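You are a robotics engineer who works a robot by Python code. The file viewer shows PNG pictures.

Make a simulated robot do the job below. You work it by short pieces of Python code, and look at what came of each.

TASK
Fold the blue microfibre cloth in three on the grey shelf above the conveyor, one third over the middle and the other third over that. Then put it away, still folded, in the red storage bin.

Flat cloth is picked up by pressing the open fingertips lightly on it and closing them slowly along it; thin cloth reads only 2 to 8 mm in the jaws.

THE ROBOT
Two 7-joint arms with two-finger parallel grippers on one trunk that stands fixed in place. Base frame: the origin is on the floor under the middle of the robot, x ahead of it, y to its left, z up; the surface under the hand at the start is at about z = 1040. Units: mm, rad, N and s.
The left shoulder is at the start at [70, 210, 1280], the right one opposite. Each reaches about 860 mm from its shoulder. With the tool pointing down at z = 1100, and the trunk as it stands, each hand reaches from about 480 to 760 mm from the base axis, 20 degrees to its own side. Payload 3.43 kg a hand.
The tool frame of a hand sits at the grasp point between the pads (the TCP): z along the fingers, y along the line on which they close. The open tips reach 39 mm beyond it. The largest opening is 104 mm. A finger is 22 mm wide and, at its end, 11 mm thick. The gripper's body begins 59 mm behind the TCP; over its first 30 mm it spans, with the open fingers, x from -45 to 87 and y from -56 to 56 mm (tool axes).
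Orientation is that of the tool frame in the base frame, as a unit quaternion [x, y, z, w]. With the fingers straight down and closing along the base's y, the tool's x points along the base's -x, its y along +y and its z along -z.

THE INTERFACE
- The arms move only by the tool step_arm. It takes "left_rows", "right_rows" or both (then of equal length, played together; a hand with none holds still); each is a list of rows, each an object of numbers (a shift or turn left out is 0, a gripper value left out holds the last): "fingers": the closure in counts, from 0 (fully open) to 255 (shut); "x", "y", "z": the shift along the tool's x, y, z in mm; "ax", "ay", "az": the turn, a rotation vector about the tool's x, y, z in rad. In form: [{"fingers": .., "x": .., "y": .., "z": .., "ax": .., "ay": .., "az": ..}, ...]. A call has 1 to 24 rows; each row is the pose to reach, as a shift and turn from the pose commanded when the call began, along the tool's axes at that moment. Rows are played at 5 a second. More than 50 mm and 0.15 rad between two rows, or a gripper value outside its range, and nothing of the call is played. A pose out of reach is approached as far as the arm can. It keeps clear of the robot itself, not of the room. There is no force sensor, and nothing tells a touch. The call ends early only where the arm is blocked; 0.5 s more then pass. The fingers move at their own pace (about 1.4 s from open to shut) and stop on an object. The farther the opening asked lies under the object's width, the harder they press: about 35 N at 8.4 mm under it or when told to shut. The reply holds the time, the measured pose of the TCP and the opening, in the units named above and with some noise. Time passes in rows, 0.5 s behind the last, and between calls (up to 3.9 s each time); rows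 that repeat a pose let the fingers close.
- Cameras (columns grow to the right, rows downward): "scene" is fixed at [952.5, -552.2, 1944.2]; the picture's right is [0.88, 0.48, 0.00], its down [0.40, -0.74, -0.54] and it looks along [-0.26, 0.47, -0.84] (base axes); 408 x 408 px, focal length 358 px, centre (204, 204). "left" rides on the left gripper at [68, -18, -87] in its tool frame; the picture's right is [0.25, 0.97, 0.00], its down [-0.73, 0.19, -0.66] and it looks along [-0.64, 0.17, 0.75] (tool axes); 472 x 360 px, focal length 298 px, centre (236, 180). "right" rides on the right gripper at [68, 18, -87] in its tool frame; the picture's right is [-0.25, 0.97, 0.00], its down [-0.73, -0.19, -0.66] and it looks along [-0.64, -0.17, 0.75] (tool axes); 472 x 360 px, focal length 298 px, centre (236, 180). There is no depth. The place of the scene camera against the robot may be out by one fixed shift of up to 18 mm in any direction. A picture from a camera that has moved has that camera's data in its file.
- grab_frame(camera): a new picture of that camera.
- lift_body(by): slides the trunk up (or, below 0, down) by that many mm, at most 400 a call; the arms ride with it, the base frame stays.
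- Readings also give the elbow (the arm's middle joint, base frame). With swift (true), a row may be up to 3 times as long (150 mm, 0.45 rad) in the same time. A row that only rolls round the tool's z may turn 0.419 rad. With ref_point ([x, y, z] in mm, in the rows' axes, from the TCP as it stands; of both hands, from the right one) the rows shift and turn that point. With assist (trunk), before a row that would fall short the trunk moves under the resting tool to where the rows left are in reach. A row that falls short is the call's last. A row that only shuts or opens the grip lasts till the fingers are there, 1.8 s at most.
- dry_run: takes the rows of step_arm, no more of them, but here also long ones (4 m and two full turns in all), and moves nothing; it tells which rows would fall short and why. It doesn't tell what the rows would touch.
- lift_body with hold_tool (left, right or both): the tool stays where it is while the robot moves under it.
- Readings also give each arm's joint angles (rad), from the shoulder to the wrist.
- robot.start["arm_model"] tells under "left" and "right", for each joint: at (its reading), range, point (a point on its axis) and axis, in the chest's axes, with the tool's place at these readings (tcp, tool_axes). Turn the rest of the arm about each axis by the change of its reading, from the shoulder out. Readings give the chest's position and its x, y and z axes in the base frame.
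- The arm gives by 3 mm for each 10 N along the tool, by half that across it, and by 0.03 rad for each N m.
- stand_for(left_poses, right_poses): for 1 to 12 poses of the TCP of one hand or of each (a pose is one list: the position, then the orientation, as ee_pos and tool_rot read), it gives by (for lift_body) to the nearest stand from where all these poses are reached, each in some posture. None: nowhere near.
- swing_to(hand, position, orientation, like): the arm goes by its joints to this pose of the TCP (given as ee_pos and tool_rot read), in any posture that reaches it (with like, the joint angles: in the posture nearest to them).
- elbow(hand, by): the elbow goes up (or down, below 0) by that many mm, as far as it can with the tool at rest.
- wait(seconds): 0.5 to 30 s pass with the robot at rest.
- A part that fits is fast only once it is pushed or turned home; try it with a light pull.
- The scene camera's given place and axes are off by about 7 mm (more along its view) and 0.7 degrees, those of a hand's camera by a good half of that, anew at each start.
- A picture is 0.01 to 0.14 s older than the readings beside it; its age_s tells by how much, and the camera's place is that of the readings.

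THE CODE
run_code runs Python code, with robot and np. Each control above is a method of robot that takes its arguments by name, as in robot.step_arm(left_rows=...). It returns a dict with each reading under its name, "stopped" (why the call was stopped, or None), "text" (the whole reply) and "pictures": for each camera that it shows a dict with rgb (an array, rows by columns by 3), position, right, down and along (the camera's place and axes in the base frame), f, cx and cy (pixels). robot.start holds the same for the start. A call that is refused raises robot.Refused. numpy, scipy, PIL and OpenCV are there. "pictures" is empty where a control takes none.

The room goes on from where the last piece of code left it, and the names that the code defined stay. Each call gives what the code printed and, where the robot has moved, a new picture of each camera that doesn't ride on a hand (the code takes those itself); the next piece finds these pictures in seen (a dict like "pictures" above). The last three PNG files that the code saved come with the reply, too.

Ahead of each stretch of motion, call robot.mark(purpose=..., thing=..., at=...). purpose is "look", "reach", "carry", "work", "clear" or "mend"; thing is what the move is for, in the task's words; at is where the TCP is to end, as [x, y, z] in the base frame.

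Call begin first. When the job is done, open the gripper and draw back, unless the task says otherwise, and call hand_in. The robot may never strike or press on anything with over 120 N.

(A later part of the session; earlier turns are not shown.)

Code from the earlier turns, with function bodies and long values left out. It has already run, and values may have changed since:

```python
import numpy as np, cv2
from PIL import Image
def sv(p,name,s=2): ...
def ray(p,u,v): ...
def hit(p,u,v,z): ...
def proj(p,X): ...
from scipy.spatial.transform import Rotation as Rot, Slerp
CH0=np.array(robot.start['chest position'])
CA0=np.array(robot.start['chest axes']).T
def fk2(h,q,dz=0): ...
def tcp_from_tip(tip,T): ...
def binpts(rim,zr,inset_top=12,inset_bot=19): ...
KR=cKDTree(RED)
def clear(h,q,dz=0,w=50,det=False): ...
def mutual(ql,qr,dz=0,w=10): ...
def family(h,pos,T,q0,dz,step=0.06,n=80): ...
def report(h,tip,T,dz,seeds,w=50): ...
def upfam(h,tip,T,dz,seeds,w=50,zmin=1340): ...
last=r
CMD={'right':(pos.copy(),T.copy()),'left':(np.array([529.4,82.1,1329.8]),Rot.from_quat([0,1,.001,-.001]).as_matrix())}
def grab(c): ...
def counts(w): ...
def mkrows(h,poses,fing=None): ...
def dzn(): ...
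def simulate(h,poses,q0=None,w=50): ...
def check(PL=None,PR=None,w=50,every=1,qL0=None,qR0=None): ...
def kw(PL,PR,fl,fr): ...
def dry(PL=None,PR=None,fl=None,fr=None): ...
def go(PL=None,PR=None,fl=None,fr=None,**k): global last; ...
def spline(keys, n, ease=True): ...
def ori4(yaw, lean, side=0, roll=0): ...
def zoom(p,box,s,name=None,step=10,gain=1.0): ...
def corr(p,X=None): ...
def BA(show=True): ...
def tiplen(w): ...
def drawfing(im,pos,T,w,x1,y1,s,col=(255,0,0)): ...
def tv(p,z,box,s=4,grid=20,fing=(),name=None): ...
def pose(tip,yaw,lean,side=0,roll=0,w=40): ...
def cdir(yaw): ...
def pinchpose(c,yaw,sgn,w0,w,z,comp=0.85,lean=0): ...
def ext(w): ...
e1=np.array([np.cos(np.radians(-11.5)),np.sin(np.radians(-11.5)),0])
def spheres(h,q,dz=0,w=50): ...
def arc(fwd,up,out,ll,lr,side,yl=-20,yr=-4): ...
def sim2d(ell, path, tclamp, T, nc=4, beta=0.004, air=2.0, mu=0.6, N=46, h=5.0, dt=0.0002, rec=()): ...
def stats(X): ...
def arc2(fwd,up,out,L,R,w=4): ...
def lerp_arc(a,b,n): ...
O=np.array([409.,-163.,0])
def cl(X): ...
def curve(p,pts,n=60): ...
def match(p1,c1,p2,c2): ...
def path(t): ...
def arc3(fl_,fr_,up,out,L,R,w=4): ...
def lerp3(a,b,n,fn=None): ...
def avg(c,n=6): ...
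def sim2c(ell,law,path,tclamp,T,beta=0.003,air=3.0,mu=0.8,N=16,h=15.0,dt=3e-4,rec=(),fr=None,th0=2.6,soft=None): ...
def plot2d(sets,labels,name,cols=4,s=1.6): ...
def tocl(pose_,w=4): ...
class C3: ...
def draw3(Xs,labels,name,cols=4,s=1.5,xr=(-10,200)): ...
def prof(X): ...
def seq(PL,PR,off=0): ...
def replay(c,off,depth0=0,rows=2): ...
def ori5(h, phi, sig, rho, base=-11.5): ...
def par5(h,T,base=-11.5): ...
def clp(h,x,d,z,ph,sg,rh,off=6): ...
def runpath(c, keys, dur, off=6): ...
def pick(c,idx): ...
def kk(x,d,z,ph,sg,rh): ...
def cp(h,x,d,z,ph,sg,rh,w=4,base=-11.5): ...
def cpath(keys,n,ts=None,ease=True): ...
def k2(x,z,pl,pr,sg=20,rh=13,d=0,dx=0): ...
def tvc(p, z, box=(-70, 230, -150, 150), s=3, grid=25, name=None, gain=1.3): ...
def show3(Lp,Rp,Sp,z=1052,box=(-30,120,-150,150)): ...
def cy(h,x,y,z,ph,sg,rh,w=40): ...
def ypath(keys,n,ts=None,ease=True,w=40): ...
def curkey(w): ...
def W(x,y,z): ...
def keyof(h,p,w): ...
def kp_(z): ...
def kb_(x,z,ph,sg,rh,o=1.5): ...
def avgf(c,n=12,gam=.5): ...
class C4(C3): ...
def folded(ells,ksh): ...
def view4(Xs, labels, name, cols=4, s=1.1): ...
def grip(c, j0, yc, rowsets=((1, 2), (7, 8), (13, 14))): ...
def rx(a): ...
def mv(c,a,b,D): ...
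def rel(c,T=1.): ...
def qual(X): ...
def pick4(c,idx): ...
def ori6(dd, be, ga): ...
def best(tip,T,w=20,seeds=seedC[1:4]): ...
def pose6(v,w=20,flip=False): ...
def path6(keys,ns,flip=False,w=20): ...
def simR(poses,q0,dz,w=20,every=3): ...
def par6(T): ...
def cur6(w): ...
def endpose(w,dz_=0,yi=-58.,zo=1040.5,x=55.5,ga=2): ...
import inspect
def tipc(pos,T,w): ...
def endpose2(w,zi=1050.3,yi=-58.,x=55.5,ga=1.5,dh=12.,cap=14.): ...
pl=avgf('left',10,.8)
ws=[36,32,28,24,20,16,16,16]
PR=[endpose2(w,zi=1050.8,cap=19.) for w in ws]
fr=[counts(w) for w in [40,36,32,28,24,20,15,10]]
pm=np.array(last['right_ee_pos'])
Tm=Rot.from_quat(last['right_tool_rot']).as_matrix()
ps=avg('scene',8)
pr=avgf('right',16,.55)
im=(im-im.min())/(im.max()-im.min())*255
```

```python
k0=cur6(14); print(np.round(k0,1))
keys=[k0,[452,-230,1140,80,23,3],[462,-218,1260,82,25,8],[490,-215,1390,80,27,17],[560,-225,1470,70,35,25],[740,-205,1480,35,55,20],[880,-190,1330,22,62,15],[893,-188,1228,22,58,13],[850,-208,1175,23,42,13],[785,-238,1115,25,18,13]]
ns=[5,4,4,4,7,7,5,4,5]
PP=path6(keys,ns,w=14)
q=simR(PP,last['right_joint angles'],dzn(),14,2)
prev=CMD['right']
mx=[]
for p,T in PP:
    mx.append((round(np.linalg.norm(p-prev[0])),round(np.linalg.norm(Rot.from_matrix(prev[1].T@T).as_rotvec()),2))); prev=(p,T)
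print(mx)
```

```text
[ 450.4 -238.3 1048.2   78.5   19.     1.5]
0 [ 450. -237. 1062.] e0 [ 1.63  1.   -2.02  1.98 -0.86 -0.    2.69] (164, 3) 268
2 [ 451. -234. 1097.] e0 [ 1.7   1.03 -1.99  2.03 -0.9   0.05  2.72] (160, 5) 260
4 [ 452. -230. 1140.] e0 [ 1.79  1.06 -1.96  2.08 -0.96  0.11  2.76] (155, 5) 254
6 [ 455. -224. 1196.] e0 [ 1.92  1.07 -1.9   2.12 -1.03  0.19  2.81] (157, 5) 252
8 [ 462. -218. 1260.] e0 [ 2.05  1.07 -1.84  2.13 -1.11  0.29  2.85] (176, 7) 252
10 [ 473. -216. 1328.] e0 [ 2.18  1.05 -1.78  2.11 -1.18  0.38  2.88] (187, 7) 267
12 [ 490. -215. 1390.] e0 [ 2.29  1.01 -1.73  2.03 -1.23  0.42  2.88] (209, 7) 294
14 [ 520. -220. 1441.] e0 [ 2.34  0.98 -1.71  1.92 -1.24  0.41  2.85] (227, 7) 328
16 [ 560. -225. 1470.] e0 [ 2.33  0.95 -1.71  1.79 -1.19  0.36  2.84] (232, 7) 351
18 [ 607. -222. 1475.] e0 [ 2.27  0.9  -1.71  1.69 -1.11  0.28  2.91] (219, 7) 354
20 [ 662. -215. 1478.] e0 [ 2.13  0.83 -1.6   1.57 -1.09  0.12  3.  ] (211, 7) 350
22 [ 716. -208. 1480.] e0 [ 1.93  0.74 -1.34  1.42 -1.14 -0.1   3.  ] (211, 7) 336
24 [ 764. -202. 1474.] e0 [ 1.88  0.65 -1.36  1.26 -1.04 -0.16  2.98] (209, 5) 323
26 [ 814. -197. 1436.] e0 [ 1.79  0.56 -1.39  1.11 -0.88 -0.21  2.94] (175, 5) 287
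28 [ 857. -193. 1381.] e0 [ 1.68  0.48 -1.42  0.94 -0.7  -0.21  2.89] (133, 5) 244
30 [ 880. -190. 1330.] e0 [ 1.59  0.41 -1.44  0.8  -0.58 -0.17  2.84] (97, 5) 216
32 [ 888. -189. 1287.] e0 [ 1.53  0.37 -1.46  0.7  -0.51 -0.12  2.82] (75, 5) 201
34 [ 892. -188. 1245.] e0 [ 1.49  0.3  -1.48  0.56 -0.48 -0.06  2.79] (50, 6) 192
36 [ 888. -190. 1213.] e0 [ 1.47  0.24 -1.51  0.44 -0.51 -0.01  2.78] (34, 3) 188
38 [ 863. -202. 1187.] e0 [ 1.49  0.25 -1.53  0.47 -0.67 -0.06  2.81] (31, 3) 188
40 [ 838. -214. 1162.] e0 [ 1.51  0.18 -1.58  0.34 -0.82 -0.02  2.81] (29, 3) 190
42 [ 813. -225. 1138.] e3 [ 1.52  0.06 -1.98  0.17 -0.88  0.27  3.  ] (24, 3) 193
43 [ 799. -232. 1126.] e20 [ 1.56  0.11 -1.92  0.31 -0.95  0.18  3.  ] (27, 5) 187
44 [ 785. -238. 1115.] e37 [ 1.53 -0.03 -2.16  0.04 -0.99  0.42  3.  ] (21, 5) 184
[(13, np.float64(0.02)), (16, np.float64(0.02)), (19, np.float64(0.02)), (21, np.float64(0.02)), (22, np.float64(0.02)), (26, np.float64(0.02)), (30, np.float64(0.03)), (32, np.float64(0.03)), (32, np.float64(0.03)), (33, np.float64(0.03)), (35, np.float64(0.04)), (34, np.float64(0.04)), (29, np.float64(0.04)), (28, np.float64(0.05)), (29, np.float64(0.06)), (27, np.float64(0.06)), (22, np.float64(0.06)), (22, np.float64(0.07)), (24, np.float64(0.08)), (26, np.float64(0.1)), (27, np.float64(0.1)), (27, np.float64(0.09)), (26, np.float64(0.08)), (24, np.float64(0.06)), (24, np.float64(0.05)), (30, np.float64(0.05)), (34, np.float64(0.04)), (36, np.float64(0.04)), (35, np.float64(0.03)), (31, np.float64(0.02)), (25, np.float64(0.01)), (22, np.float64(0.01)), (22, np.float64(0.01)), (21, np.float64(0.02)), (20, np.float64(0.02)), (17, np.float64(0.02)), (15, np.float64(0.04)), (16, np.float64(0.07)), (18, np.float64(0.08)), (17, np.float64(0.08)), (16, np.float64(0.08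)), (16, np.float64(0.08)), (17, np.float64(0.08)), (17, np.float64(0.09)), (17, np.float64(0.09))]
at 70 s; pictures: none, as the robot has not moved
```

```python
robot.mark(purpose='carry',thing='blue microfibre cloth',at=[777.,-235.,1140.])
PR=[CMD['right']]+PP[:6]
r=go(None,PR,None,[counts(5)]*len(PR))
pr=avgf('right',8,.6); sv(pr,'r.png',2)
ps=avg('scene',8); zoom(ps,(40,140,180,260),7,'s.png',gain=1.5)
pl=avgf('left',8,.8); zoom(pl,(0,0,200,130),5,'l.png')
```

```text
stopped: None clock 71.9 chest z 1433.5
left pos [451.4, 52.6, 1362.1] err [-0.5  4.9  1.8] rot err [ 0.002 -0.004  0.004] w 103.8 q [2.316, 0.246, -1.908, 1.852, -1.225, 0.646, 2.964] elb [334.8, 269.3, 1663.6]
right pos [450.0, -237.6, 1188.4] err [-0.1 -0.8 -0.4] rot err [ 0.003 -0.    -0.001] w 11.2 q [1.868, 1.07, -1.948, 2.122, -0.991, 0.143, 2.794] elb [261.1, -507.5, 1479.6]
at 72 s; pictures: scene, r.png, s.png, l.png
```

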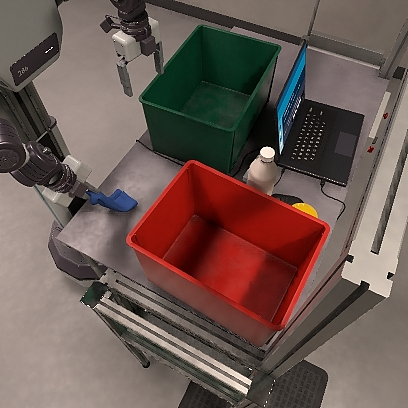

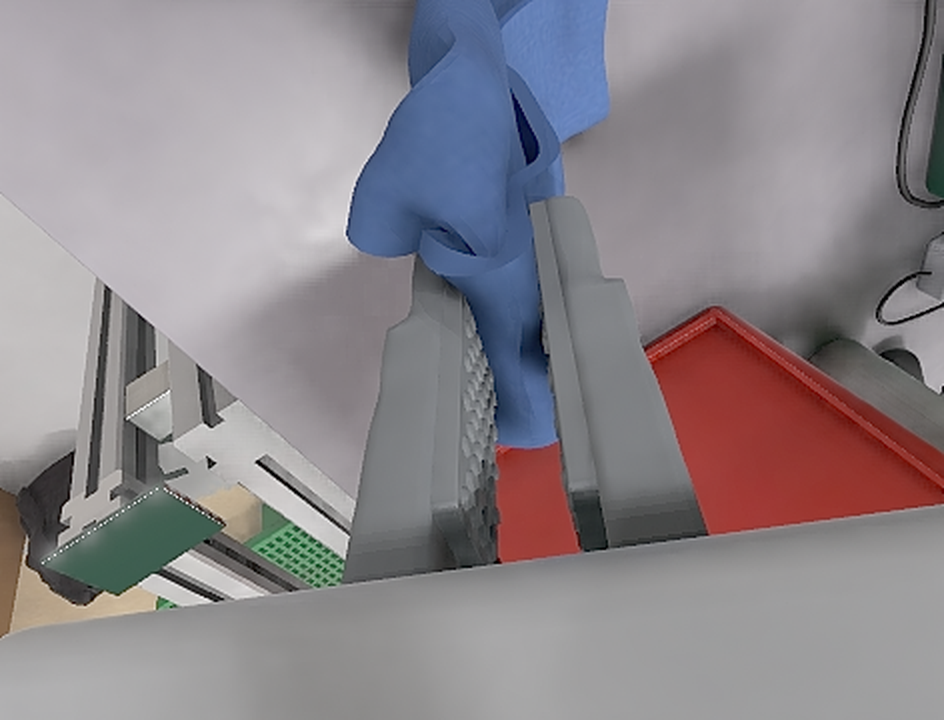

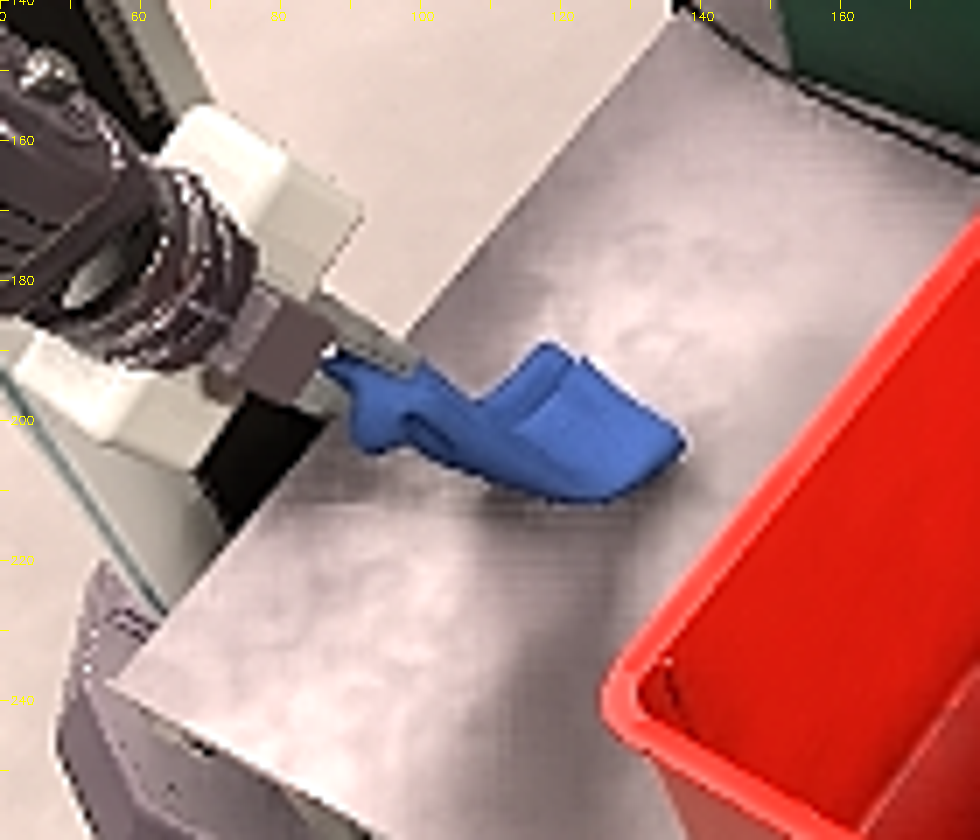

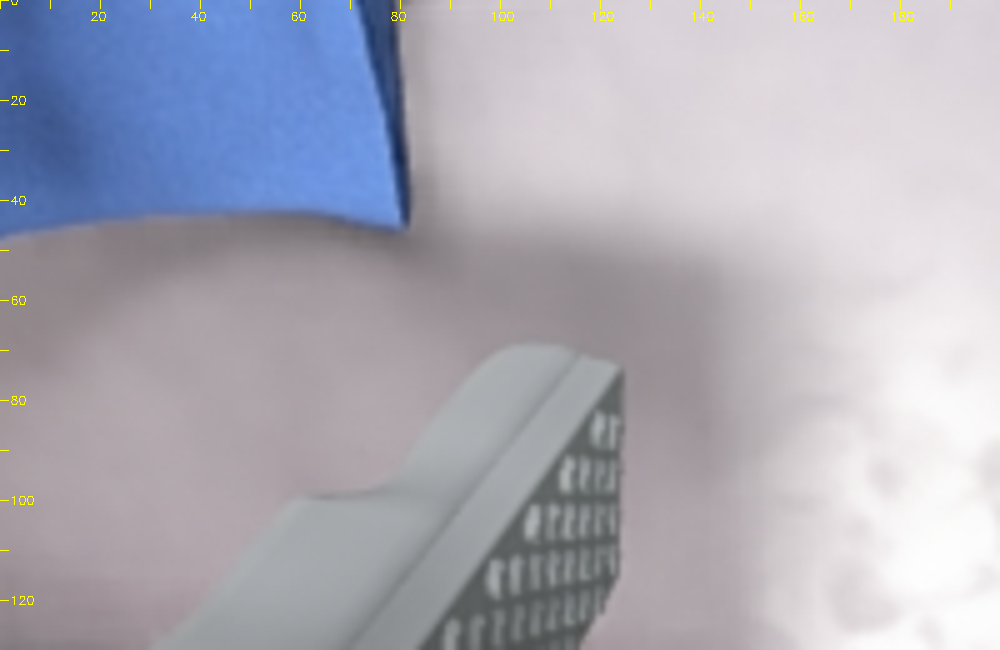

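```python
ps=avgf('scene',24,.6); zoom(ps,(78,178,146,220),15,'s.png',gain=1.1)
pr=avgf('right',12,.6); zoom(pr,(150,0,330,160),6,'z1.png',gain=1.15)
for j in robot.start['arm_model']['right'].items(): print(j)
```

```text
('at', [-0.32498, 2.55464, 0.66288, 1.76924, -1.4275, 0.90426, 2.34537])
('range', [[-1.15192, 2.96706], [-0.40143, 2.56563], [-2.56563, 2.56563], [0.03491, 2.51327], [-1.46608, 1.46608], [-2.00713, 2.00713], [-3.00197, 3.00197]])
('point', [[65.4, -137.3, 0.6], [65.4, -208.0, 0.7], [93.4, -266.9, 85.0], [184.7, -388.9, 283.7], [373.2, -265.8, 289.0], [415.2, -308.4, 242.6], [415.6, -308.5, 187.6]])
('axis', [[0.0, -1.0, 0.0012], [-0.9488, 0.0004, 0.3158], [0.263, -0.553, 0.7906], [-0.4461, 0.657, 0.6078], [0.4265, -0.441, 0.7897], [0.7151, 0.699, 0.0042], [0.0072, -0.0014, -1.0]])
('slides', [False, False, False, False, False, False, False])
('tcp', [416.6, -308.7, 43.1])
('tool_axes', [[-1.0, 0.0007, -0.0072], [0.0007, 1.0, -0.0014], [0.0072, -0.0014, -1.0]])
at 72 s; pictures: s.png, z1.png
```

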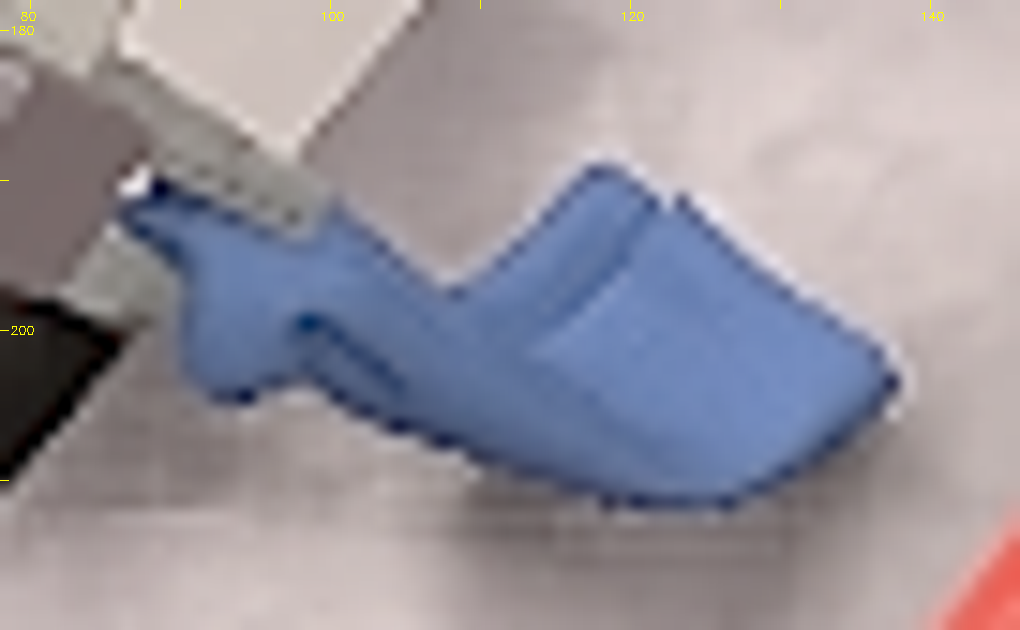

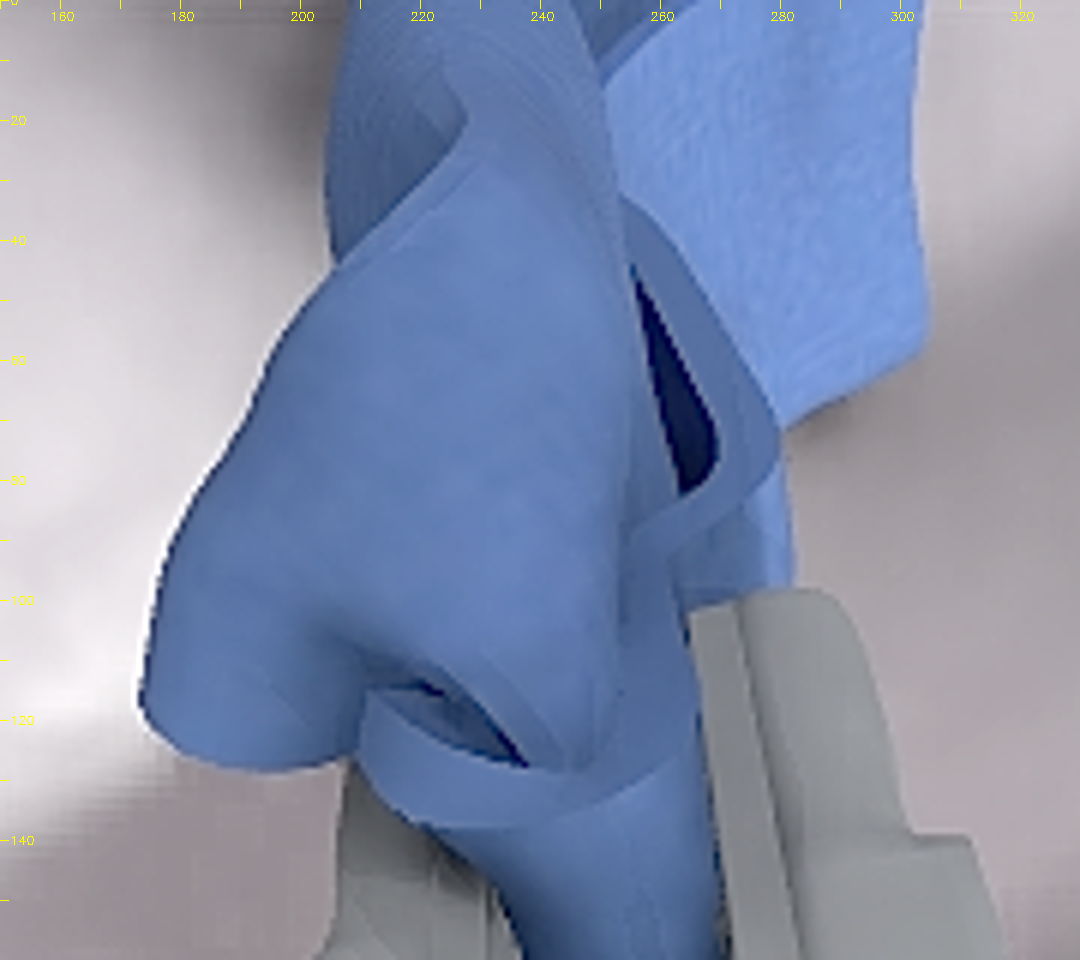

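```python
from scipy.optimize import minimize
dz=dzn(); print(dz,CH0,CA0, last['chest position'], last['chest axes'])
qn=np.array(last['right_joint angles']); p_,T_,_,_=fk2('right',qn,dz); print('fk err',p_-np.array(last['right_ee_pos']), Rot.from_matrix(T_.T@Rot.from_quat(last['right_tool_rot']).as_matrix()).as_rotvec())
def evalq(q,w=14):
    p,T,pts,axs=fk2('right',q,dz); tip=p+tiplen(w)*T[:,2]; hd,be,ga=par6(T)
    return tip,hd,be,ga,clear('right',q,dz,40,True)['red']
def clr(q,w=40):
    C,r,tg=spheres('right',q,dz,w); return (KR.query(C)[0]-r).min()
def cost(q,cmin=18,hd0=20):
    p,T,pts,axs=fk2('right',q,dz); tip=p+tiplen(14)*T[:,2]; hd,be,ga=par6(T)
    e=np.array([np.cos(np.radians(hd)),np.sin(np.radians(hd))]); n=np.array([-e[1],e[0]])
    h=tip[2]-1043; fwd=168-h+22
    cs=[tip[:2]+e*a+n*b for a in (fwd,fwd-225) for b in (-45,45)]
    pen=0
    for c in cs: pen+=max(0,676-c[0])**2+max(0,c[0]-980)**2+max(0,-310-c[1])**2+max(0,c[1]+107)**2
    J=tip[2]+0.05*pen+0.5*max(0,cmin-clr(q))**2+2000*max(0,0.25-q[3])**2+2000*max(0,q[6]-2.92)**2+2000*max(0,abs(q[4])-1.38)**2+0.02*ga**2+0.05*max(0,15-be)**2+3*(q[2]+1.55)**2
    return J
res=[]
for s in range(6):
    rng=np.random.default_rng(s); q0=np.array([1.51,0.18,-1.58,0.34,-0.82,-0.02,2.81])+rng.normal(0,.1,7)
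    o=minimize(cost,q0,method='Powell',options=dict(maxfev=4000,xtol=1e-3,ftol=1e-6))
    o=minimize(cost,o.x,method='Nelder-Mead',options=dict(maxfev=3000,adaptive=True))
    t=evalq(o.x); print(round(o.fun,1),o.x.round(2),t[0].round(0),np.round(t[1:4],0),t[4])
```

```text
152.9000000000001 [   4.7   -1.5 1280.6] [[ 1.      0.      0.0036]
 [ 0.      1.     -0.0012]
 [-0.0036  0.0012  1.    ]] [5.8, -2.0, 1433.5] [[1.0, 0.0, -0.0038], [0.0, 1.0, 0.0013], [0.0038, -0.0013, 1.0]]
fk err [-4.46730606  1.72830616  3.62300235] [0.00123312 0.00218353 0.00116437]
568.9 [ 0.15  0.11 -1.36  0.25  0.04 -0.12  2.92] [ 235. -210.  568.] [ 0. 12. -0.] (472, 1)
568.9 [ 0.15  0.11 -1.36  0.25  0.04 -0.12  2.92] [ 235. -210.  568.] [ 0. 12. -0.] (472, 1)
568.9 [ 0.15  0.11 -1.36  0.25  0.04 -0.12  2.92] [ 235. -210.  568.] [ 0. 12. -0.] (472, 1)
1217.7 [ 1.72  0.1  -2.11  0.5  -1.14  0.68  2.1 ] [ 715. -142. 1187.] [91. 14. 10.] (17, 6)
1124.2 [ 1.53  0.08 -2.17  0.25 -0.85  0.52  2.93] [ 783. -211. 1116.] [39. 22. 11.] (17, 3)
1124.3 [ 1.53  0.07 -2.17  0.25 -0.87  0.49  2.93] [ 784. -211. 1116.] [39. 22. 12.] (17, 3)
at 72 s; pictures: none, as the robot has not moved
```

```python
CA_start=CA0.copy()
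CA0=np.array(last['chest axes']).T; CH0=np.array([last['chest position'][0],last['chest position'][1],CH0[2]])
p_,T_,_,_=fk2('right',qn,dz); print('fk err',p_-np.array(last['right_ee_pos']), Rot.from_matrix(T_.T@Rot.from_quat(last['right_tool_rot']).as_matrix()).as_rotvec())
CA0=CA0.T if np.linalg.norm(p_-np.array(last['right_ee_pos']))>8 else CA0
p_,T_,_,_=fk2('right',qn,dz); print('fk err',p_-np.array(last['right_ee_pos']))
def clrs(q,w=40):
    C,r,tg=spheres('right',q,dz,w); return KR.query(C)[0]-r
def st(q):
    p,T,pts,axs=fk2('right',q,dz); tip=p+tiplen(14)*T[:,2]; hd,be,ga=par6(T); return tip,hd,be,ga
for hd0 in (5,15,25,35):
  for yf in (-215,-235):
    best=None
    for s in range(3):
        rng=np.random.default_rng(s); q0=np.array([1.52,0.1,-1.8,0.3,-0.85,0.2,2.85])+rng.normal(0,.05,7)
        cons=[dict(type='ineq',fun=lambda q:(clrs(q)-18)/10),dict(type='eq',fun=lambda q:np.array([(st(q)[1]-hd0)/10,(st(q)[0][1]-yf)/10])),dict(type='ineq',fun=lambda q:(st(q)[0][0]-770)/10)]
        o=minimize(lambda q:(st(q)[0][2]+0.02*st(q)[3]**2)/10,q0,method='SLSQP',constraints=cons,bounds=[(1,2),(-.3,.6),(-2.4,-1),(.2,1),(-1.4,1.4),(-1,1),(2,2.93)],options=dict(maxiter=200,eps=2e-3))
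        if clrs(o.x).min()>17 and abs(st(o.x)[1]-hd0)<1 and (best is None or o.fun<best.fun): best=o
    if best is not None:
        t=evalq(best.x); print(hd0,yf,best.x.round(2),t[0].round(0),np.round(t[1:4],0),t[4])
```

```text
fk err [-3.41522712  1.25226669  3.51119737] [0.00129877 0.00198918 0.00107538]
fk err [-3.41522712  1.25226669  3.51119737]
5 -215 [ 1.44  0.13 -1.    0.2  -0.98 -0.51  2.77] [ 793. -215. 1126.] [ 5. 28.  3.] (18, 3)
5 -235 [ 1.44  0.15 -1.    0.2  -0.97 -0.53  2.73] [ 792. -235. 1126.] [ 5. 27.  5.] (18, 5)
15 -215 [ 1.5   0.12 -1.54  0.2  -1.01 -0.01  2.93] [ 792. -215. 1128.] [15. 28.  4.] (18, 3)
15 -235 [ 1.5   0.14 -1.59  0.21 -1.01  0.    2.93] [ 791. -235. 1128.] [15. 27.  6.] (18, 5)
25 -215 [ 1.52  0.1  -1.84  0.2  -0.98  0.27  2.93] [ 786. -215. 1124.] [25. 26.  6.] (18, 3)
25 -235 [ 1.52  0.12 -1.89  0.2  -0.97  0.3   2.93] [ 785. -235. 1123.] [25. 25.  8.] (18, 5)
35 -215 [ 1.52  0.07 -2.12  0.2  -0.93  0.5   2.93] [ 777. -215. 1117.] [35. 22.  9.] (18, 3)
35 -235 [ 1.52  0.09 -2.16  0.2  -0.91  0.54  2.93] [ 776. -235. 1116.] [35. 21.  9.] (18, 5)
at 72 s; pictures: none, as the robot has not moved
```

```python
pc=corr(ps)
for nm,(u,v,z) in dict(nearc=(118,189,1052),farc=(138,203.5,1052),flap=(123,191.3,1060)).items(): X=hit(pc,u,v,z); print(nm,X.round(0),cl(X))
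tipn=np.array(last['right_ee_pos'])+tiplen(11)*Rot.from_quat(last['right_tool_rot']).as_matrix()[:,2]; print('tip',tipn.round(0),cl(tipn))
# far fold edge: intersect with plane cloth x = 92 .. 85
for (u,v) in [(138,203.5),(133,208),(128,211),(122,211.5),(116,210.5),(110,209),(104,206.5),(98,203)]:
    d=ray(pc,u,v); o=np.array(pc['position']); out=[]
    for xc in (92,84):
        t=(xc-(o-O)@e1)/(d@e1); out.append(cl(o+t*d))
    print((u,v),out)
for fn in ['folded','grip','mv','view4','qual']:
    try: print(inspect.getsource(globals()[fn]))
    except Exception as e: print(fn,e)
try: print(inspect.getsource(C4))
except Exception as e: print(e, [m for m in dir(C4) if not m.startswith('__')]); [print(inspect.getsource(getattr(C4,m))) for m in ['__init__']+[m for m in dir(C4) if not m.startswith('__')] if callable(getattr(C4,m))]
```

```text
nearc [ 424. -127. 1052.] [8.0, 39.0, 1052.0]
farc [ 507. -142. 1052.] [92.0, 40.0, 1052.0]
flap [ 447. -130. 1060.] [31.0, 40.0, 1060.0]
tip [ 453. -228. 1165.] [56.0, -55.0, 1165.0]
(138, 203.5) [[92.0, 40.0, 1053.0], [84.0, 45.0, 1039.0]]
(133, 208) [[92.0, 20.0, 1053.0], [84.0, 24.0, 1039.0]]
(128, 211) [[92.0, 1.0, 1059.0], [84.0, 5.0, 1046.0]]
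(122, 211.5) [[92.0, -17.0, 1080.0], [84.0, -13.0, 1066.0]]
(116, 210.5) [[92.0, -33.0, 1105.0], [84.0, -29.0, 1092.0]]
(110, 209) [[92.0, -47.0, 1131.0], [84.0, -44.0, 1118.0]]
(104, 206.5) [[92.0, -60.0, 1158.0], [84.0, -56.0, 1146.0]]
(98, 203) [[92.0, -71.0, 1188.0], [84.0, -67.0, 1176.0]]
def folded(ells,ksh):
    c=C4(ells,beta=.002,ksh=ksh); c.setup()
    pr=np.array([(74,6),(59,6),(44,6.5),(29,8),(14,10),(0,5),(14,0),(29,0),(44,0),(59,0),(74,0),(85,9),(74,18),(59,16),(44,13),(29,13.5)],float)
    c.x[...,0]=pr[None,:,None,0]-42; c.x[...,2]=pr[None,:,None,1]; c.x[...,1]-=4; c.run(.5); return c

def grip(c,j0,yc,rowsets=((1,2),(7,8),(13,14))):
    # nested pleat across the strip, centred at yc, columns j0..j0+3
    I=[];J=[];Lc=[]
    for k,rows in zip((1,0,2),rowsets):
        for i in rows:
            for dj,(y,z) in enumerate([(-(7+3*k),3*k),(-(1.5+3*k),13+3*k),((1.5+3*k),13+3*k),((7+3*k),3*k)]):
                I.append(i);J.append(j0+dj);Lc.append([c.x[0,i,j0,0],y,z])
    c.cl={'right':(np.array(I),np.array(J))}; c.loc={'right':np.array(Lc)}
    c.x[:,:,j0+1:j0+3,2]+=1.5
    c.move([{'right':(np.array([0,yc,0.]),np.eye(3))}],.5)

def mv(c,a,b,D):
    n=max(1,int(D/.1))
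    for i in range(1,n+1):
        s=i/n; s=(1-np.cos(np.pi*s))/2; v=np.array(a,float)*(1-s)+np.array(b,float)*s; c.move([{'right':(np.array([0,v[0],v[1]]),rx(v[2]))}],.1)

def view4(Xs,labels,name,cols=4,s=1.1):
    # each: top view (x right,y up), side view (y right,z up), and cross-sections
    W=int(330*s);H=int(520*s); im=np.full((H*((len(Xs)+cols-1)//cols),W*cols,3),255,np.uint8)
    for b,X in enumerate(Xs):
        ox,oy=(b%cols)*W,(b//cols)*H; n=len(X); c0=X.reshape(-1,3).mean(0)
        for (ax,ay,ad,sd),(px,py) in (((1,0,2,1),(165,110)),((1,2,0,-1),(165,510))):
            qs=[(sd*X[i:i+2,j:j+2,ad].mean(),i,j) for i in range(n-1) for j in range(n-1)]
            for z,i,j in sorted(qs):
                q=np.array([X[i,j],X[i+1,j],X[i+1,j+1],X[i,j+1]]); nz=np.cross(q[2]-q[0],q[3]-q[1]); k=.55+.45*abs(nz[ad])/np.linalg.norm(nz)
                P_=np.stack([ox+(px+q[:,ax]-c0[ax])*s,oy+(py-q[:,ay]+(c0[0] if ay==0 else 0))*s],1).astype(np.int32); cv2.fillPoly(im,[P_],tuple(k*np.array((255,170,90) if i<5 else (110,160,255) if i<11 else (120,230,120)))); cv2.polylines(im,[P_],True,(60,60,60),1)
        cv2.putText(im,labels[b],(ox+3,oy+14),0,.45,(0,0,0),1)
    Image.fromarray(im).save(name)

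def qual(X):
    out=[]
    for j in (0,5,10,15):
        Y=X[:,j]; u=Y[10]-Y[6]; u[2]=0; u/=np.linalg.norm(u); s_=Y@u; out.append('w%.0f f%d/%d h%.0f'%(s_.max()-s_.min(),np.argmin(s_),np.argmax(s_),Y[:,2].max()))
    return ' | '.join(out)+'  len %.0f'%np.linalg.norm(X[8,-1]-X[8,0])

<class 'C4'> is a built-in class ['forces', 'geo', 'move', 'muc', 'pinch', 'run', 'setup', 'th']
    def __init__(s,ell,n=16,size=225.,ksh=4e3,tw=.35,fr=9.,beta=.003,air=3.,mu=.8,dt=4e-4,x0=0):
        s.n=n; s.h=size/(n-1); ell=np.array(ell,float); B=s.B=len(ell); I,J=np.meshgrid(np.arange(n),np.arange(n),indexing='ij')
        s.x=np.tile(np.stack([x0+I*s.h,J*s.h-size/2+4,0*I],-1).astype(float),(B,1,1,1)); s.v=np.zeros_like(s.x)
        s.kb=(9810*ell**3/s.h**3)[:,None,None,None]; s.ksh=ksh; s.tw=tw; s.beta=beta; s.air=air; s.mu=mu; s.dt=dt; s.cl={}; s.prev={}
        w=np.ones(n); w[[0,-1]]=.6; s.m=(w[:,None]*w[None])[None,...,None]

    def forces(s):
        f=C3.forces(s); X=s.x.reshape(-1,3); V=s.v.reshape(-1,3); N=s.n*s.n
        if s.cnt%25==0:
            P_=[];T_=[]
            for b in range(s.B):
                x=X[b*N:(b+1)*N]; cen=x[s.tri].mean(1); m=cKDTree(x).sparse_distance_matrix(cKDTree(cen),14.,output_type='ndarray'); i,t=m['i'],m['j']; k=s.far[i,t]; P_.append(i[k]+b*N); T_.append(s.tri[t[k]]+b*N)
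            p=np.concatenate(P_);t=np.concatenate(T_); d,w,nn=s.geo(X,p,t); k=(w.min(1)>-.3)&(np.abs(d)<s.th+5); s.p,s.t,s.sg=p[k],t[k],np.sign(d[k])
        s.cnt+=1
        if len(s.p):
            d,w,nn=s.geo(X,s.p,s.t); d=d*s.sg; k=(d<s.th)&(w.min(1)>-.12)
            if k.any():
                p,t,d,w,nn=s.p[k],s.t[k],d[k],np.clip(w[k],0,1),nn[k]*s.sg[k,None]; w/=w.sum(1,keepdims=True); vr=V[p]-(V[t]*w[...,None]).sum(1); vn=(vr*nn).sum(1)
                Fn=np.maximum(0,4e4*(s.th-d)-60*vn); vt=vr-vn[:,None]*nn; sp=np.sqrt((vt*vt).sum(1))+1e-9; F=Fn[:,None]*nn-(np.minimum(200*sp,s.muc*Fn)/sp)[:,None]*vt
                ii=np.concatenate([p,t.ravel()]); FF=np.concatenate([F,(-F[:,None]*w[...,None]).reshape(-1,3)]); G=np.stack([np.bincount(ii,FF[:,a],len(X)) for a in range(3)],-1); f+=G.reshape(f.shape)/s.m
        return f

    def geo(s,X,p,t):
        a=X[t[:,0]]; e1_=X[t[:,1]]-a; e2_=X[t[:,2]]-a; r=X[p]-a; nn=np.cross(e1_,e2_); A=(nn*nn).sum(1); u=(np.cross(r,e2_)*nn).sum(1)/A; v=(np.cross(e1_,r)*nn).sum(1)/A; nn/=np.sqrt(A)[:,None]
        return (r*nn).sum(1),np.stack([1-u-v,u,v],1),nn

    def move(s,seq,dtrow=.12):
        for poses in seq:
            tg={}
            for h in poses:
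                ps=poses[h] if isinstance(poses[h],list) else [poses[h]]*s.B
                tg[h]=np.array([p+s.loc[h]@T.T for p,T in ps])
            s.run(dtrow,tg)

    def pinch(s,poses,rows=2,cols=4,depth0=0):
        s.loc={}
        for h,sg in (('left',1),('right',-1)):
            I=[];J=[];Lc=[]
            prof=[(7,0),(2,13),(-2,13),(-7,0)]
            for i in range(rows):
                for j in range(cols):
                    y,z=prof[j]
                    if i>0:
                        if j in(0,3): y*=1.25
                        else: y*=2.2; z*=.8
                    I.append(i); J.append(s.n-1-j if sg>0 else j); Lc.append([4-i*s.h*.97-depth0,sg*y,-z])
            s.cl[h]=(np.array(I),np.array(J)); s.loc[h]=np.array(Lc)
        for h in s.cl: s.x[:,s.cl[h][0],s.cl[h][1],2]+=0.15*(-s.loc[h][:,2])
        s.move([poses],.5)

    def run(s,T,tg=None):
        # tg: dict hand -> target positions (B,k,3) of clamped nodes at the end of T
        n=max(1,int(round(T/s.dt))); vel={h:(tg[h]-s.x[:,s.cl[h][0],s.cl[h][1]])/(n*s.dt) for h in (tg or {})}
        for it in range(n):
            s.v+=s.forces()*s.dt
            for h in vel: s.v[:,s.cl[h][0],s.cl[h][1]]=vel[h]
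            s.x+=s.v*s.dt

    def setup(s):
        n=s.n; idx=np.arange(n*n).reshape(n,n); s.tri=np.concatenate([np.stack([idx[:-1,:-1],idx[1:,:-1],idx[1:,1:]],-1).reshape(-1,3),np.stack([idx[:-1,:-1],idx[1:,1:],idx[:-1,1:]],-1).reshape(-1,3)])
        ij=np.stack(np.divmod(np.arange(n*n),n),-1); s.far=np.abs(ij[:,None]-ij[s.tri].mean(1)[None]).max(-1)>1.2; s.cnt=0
at 72 s; pictures: none, as the robot has not moved
```

```python
k0=cur6(14)
keys=[k0,[462,-218,1260,82,25,8],[490,-215,1390,80,27,17],[560,-222,1472,70,35,24]]
P1=path6(keys,[4,4,5],w=14)
q=simR(P1,last['right_joint angles'],dzn(),14,2)
dry(None,P1,None,None)
r=go(None,P1,None,None)
pr=avgf('right',8,.6); sv(pr,'r.png',2)
ps=avgf('scene',12,.7); sv(ps,'s0.png',2); zoom(ps,(40,90,180,210),7,'s.png',gain=1.1)
```

```text
0 [ 454. -224. 1186.] e0 [ 1.9   1.07 -1.93  2.12 -1.01  0.18  2.8 ] (156, 5) 251
2 [ 459. -219. 1234.] e0 [ 2.    1.07 -1.88  2.14 -1.07  0.25  2.84] (167, 5) 251
4 [ 467. -217. 1292.] e0 [ 2.12  1.06 -1.83  2.13 -1.13  0.33  2.87] (179, 7) 257
6 [ 481. -215. 1362.] e0 [ 2.25  1.03 -1.76  2.08 -1.19  0.4   2.89] (198, 7) 280
8 [ 500. -215. 1411.] e0 [ 2.32  0.99 -1.74  1.99 -1.22  0.43  2.87] (217, 7) 306
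10 [ 527. -218. 1448.] e0 [ 2.35  0.96 -1.72  1.89 -1.22  0.42  2.86] (230, 7) 331
12 [ 560. -222. 1472.] e0 [ 2.34  0.94 -1.72  1.79 -1.19  0.38  2.85] (234, 7) 351
every row is in reach
stopped: None clock 75.3 chest z 1436.4
left pos [450.8, 52.4, 1362.2] err [-1.1  4.7  1.9] rot err [ 0.004 -0.004  0.006] w 103.8 q [2.309, 0.246, -1.908, 1.859, -1.222, 0.637, 2.971] elb [335.9, 267.9, 1665.5]
right pos [546.6, -234.6, 1490.1] err [-0.6 -1.9 -0.7] rot err [-0.002 -0.001 -0.001] w 11.2 q [2.332, 0.949, -1.698, 1.806, -1.199, 0.37, 2.857] elb [239.0, -483.6, 1593.1]
at 77 s; pictures: scene, r.png, s0.png, s.png
```

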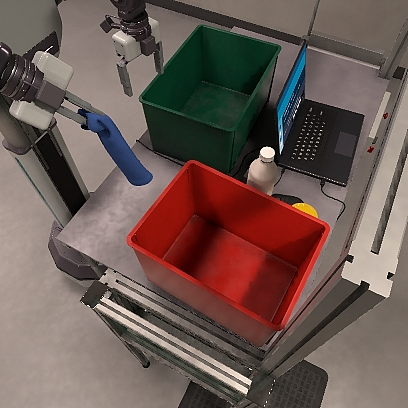

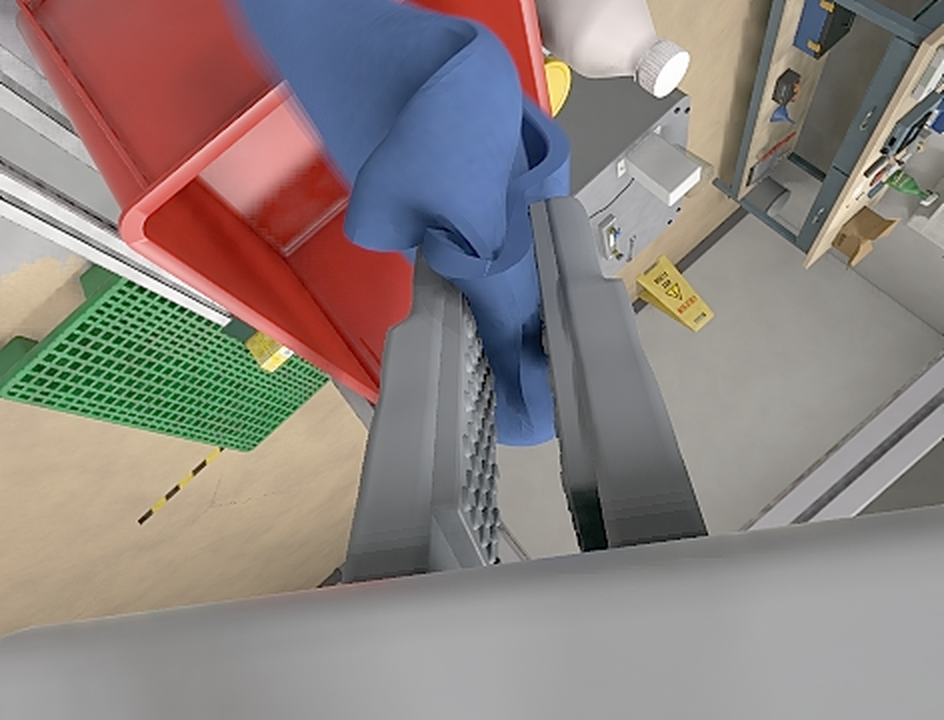

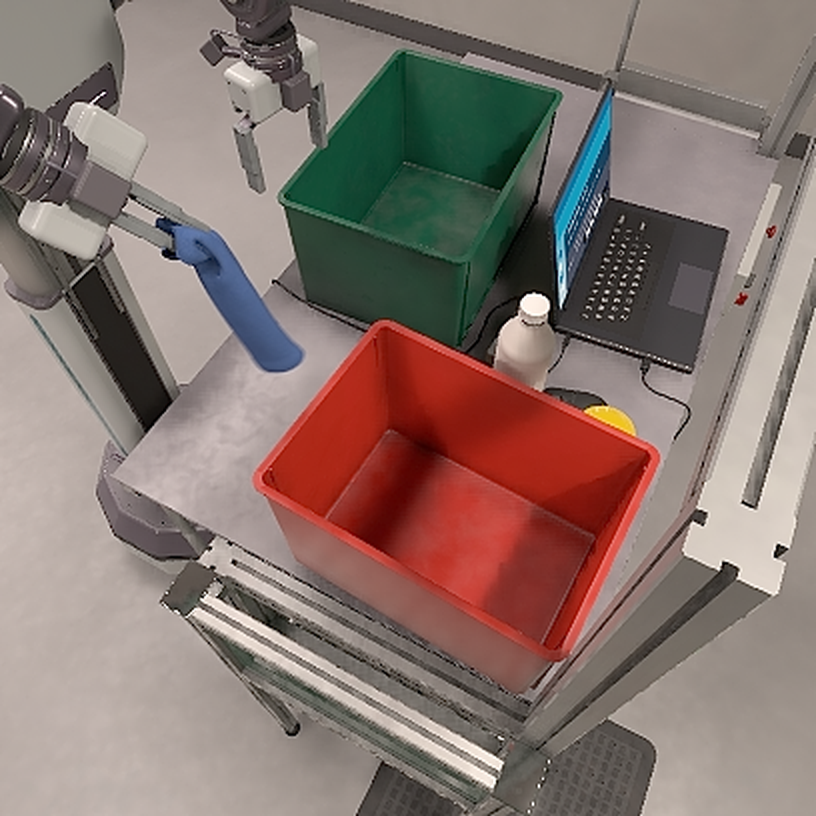

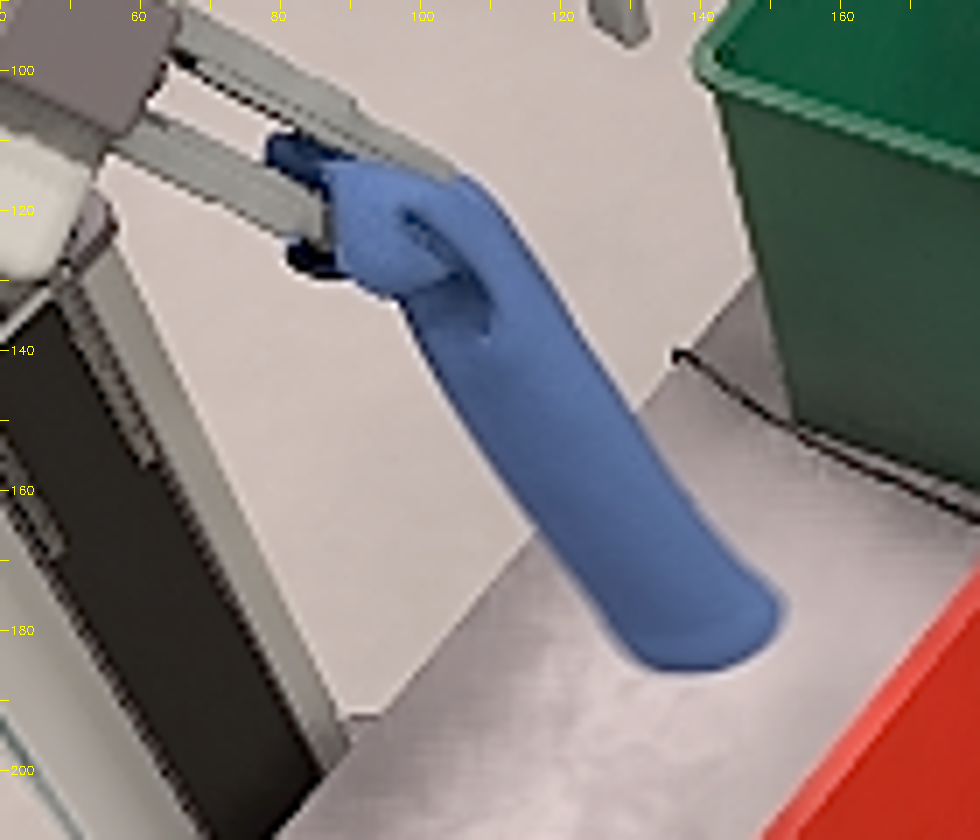

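```python
ps=avgf('scene',10,.7); zoom(ps,(70,100,170,200),10,'s.png',gain=1.1)
pr=avgf('right',6,.6); sv(pr,'r.png',2)
pl=avgf('left',6,.8); sv(pl,'l.png',2)
pc=corr(ps)
tipn=np.array(last['right_ee_pos'])+tiplen(11)*Rot.from_quat(last['right_tool_rot']).as_matrix()[:,2]; print(tipn, proj(pc,tipn))
for dzz in (150,170,190): print(dzz,proj(pc,tipn-[0,0,dzz]).round(0),proj(pc,tipn+[10,10,-dzz]).round(0),proj(pc,tipn+[40,0,-dzz]).round(0))
```

```text
[ 559.43898695 -223.87207688 1471.31198997] [[101.15099098 123.96426152]]
150 [[118. 174.]] [[124. 173.]] [[133. 181.]]
170 [[120. 180.]] [[126. 178.]] [[135. 187.]]
190 [[121. 185.]] [[128. 184.]] [[136. 192.]]
at 77 s; pictures: s.png, r.png, l.png
```

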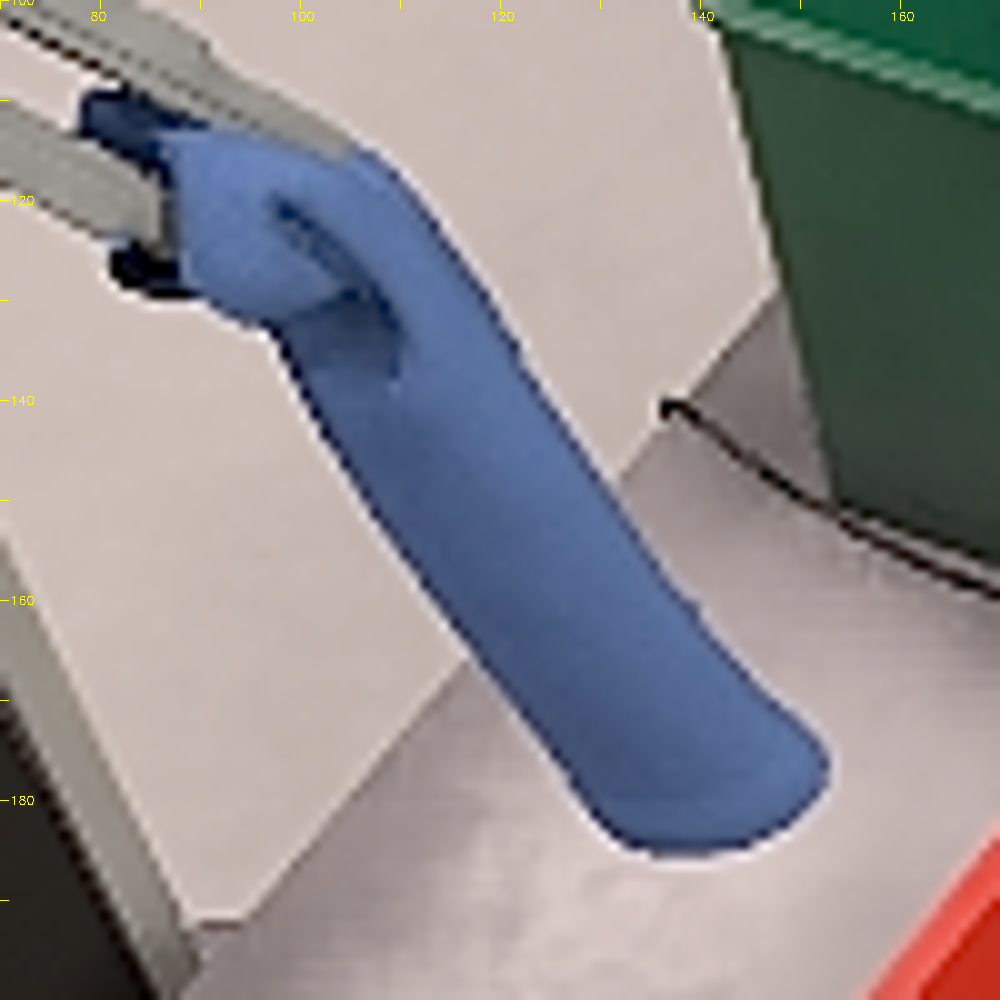

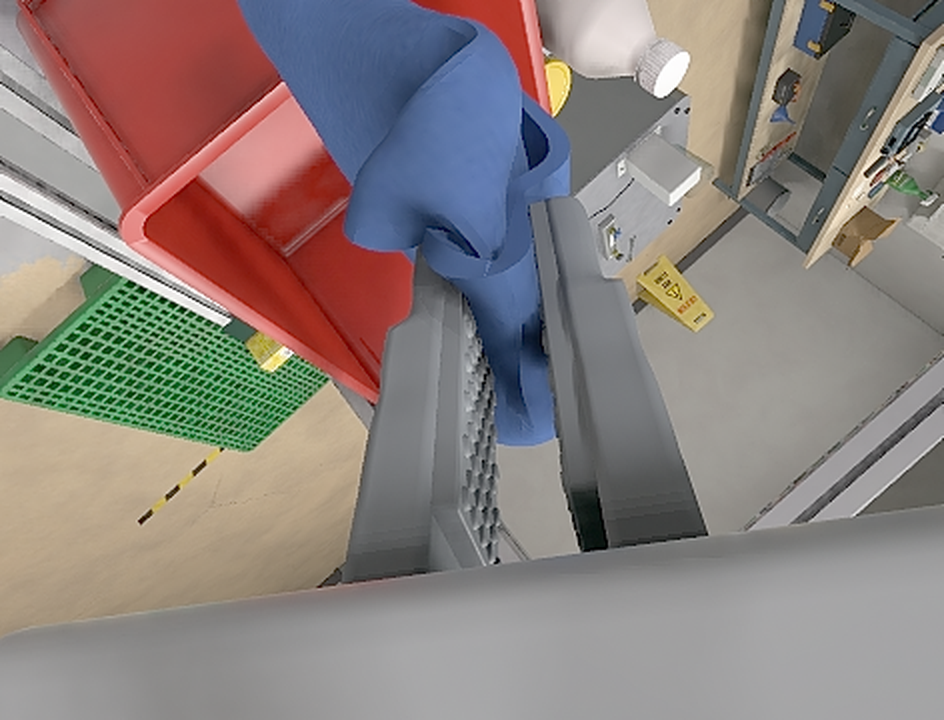

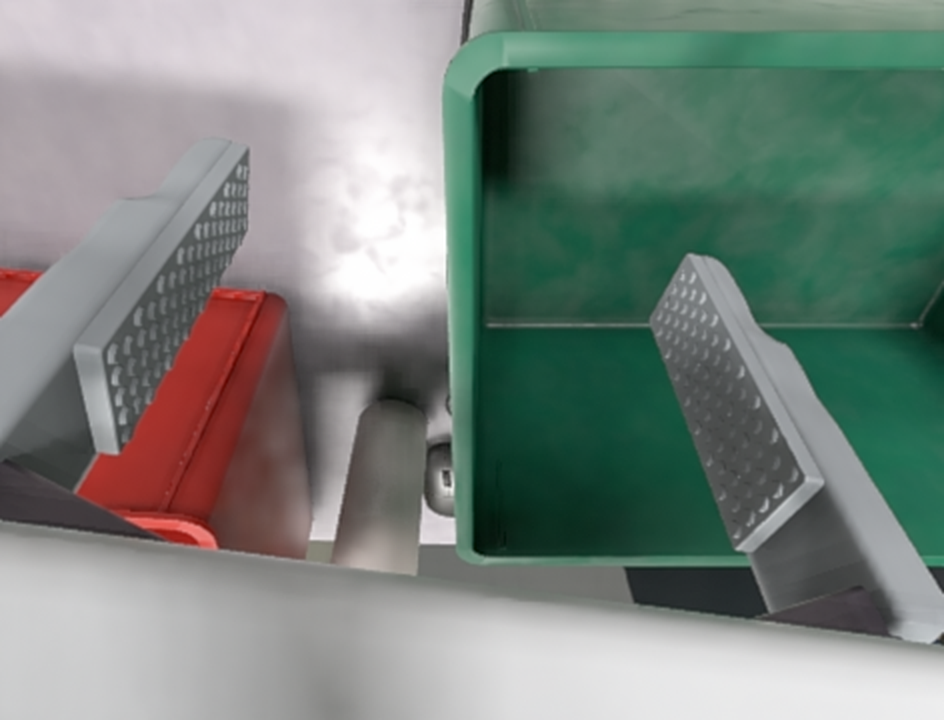

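```python
k0=cur6(14)
keys=[k0,[735,-205,1480,42,53,21],[860,-193,1375,22,62,14],[894,-192,1255,19,60,11]]
P2=path6(keys,[7,6,6],w=14)
q=simR(P2,last['right_joint angles'],dzn(),14,1)
keys3=[keys[-1],[890,-194,1213,19,55,10],[843,-209,1165,23,42,9],[783,-229,1123,28,24,9]]
P3=path6(keys3,[3,5,6],w=14)
q3=simR(P3,q,dzn(),14,1)
dry(None,P2,None,None)
dry(None,P2[1::2]+P3,None,None)
```

```text
0 [ 587. -219. 1475.] e0 [ 2.29  0.91 -1.71  1.73 -1.15  0.33  2.87] (226, 7) 352
1 [ 613. -217. 1477.] e0 [ 2.25  0.89 -1.71  1.66 -1.1   0.29  2.9 ] (219, 7) 353
2 [ 639. -214. 1479.] e0 [ 2.21  0.86 -1.71  1.6  -1.05  0.25  2.92] (215, 7) 353
3 [ 664. -212. 1479.] e0 [ 2.18  0.82 -1.71  1.54 -1.01  0.21  2.95] (213, 7) 352
4 [ 688. -210. 1480.] e0 [ 2.15  0.79 -1.71  1.48 -0.97  0.17  2.97] (212, 7) 350
5 [ 712. -207. 1480.] e0 [ 2.12  0.75 -1.71  1.42 -0.93  0.14  3.  ] (213, 7) 345
6 [ 735. -205. 1480.] e0 [ 2.06  0.71 -1.66  1.35 -0.92  0.09  3.  ] (215, 7) 339
7 [ 759. -203. 1475.] e0 [ 2.    0.67 -1.61  1.27 -0.91  0.03  3.  ] (212, 5) 330
8 [ 784. -200. 1461.] e0 [ 1.93  0.63 -1.56  1.21 -0.87 -0.04  3.  ] (197, 5) 315
9 [ 808. -198. 1442.] e0 [ 1.85  0.59 -1.53  1.14 -0.82 -0.11  3.  ] (179, 5) 295
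10 [ 830. -195. 1419.] e0 [ 1.79  0.55 -1.51  1.08 -0.76 -0.15  3.  ] (161, 5) 275
11 [ 848. -194. 1396.] e0 [ 1.73  0.52 -1.51  1.02 -0.69 -0.18  3.  ] (144, 5) 256
12 [ 860. -193. 1375.] e0 [ 1.69  0.48 -1.52  0.96 -0.64 -0.18  2.99] (128, 5) 242
13 [ 869. -193. 1356.] e0 [ 1.66  0.46 -1.53  0.91 -0.6  -0.17  2.98] (114, 5) 231
14 [ 877. -192. 1337.] e0 [ 1.63  0.43 -1.53  0.85 -0.56 -0.16  2.97] (102, 5) 222
15 [ 884. -192. 1317.] e0 [ 1.6   0.4  -1.54  0.79 -0.53 -0.14  2.96] (90, 5) 214
16 [ 889. -192. 1297.] e0 [ 1.57  0.37 -1.55  0.72 -0.5  -0.12  2.95] (81, 5) 207
17 [ 893. -192. 1276.] e0 [ 1.54  0.34 -1.56  0.66 -0.48 -0.09  2.94] (71, 6) 201
18 [ 894. -192. 1255.] e0 [ 1.51  0.31 -1.57  0.6  -0.46 -0.07  2.94] (57, 6) 196
0 [ 893. -192. 1240.] e0 [ 1.5   0.28 -1.57  0.55 -0.46 -0.05  2.93] (49, 3) 193
1 [ 892. -193. 1226.] e0 [ 1.49  0.25 -1.58  0.48 -0.48 -0.02  2.93] (42, 3) 192
2 [ 890. -194. 1213.] e0 [ 1.48  0.21 -1.6   0.4  -0.5   0.03  2.92] (38, 3) 191
3 [ 885. -196. 1202.] e0 [ 1.48  0.18 -1.62  0.34 -0.53  0.06  2.92] (34, 3) 190
4 [ 877. -199. 1192.] e0 [ 1.48  0.2  -1.62  0.36 -0.58  0.06  2.92] (31, 3) 191
5 [ 865. -202. 1182.] e0 [ 1.48  0.23 -1.62  0.42 -0.62  0.04  2.93] (27, 3) 192
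6 [ 854. -206. 1173.] e0 [ 1.49  0.25 -1.62  0.47 -0.67  0.02  2.93] (25, 3) 193
7 [ 843. -209. 1165.] e0 [ 1.49  0.26 -1.62  0.49 -0.72  0.02  2.93] (23, 3) 194
8 [ 833. -212. 1157.] e0 [ 1.5   0.26 -1.64  0.48 -0.77  0.03  2.92] (21, 3) 195
9 [ 823. -215. 1149.] e0 [ 1.5   0.25 -1.66  0.47 -0.81  0.05  2.92] (20, 3) 196
10 [ 813. -219. 1142.] e0 [ 1.51  0.24 -1.68  0.44 -0.86  0.07  2.91] (20, 3) 198
11 [ 803. -222. 1135.] e0 [ 1.51  0.21 -1.71  0.4  -0.91  0.1   2.9 ] (19, 3) 199
12 [ 793. -226. 1129.] e0 [ 1.52  0.18 -1.77  0.33 -0.95  0.16  2.89] (19, 3) 201
13 [ 783. -229. 1123.] e0 [ 1.52  0.13 -1.88  0.27 -0.97  0.26  2.91] (18, 5) 202
every row is in reach
every row is in reach
at 77 s; pictures: scene
```

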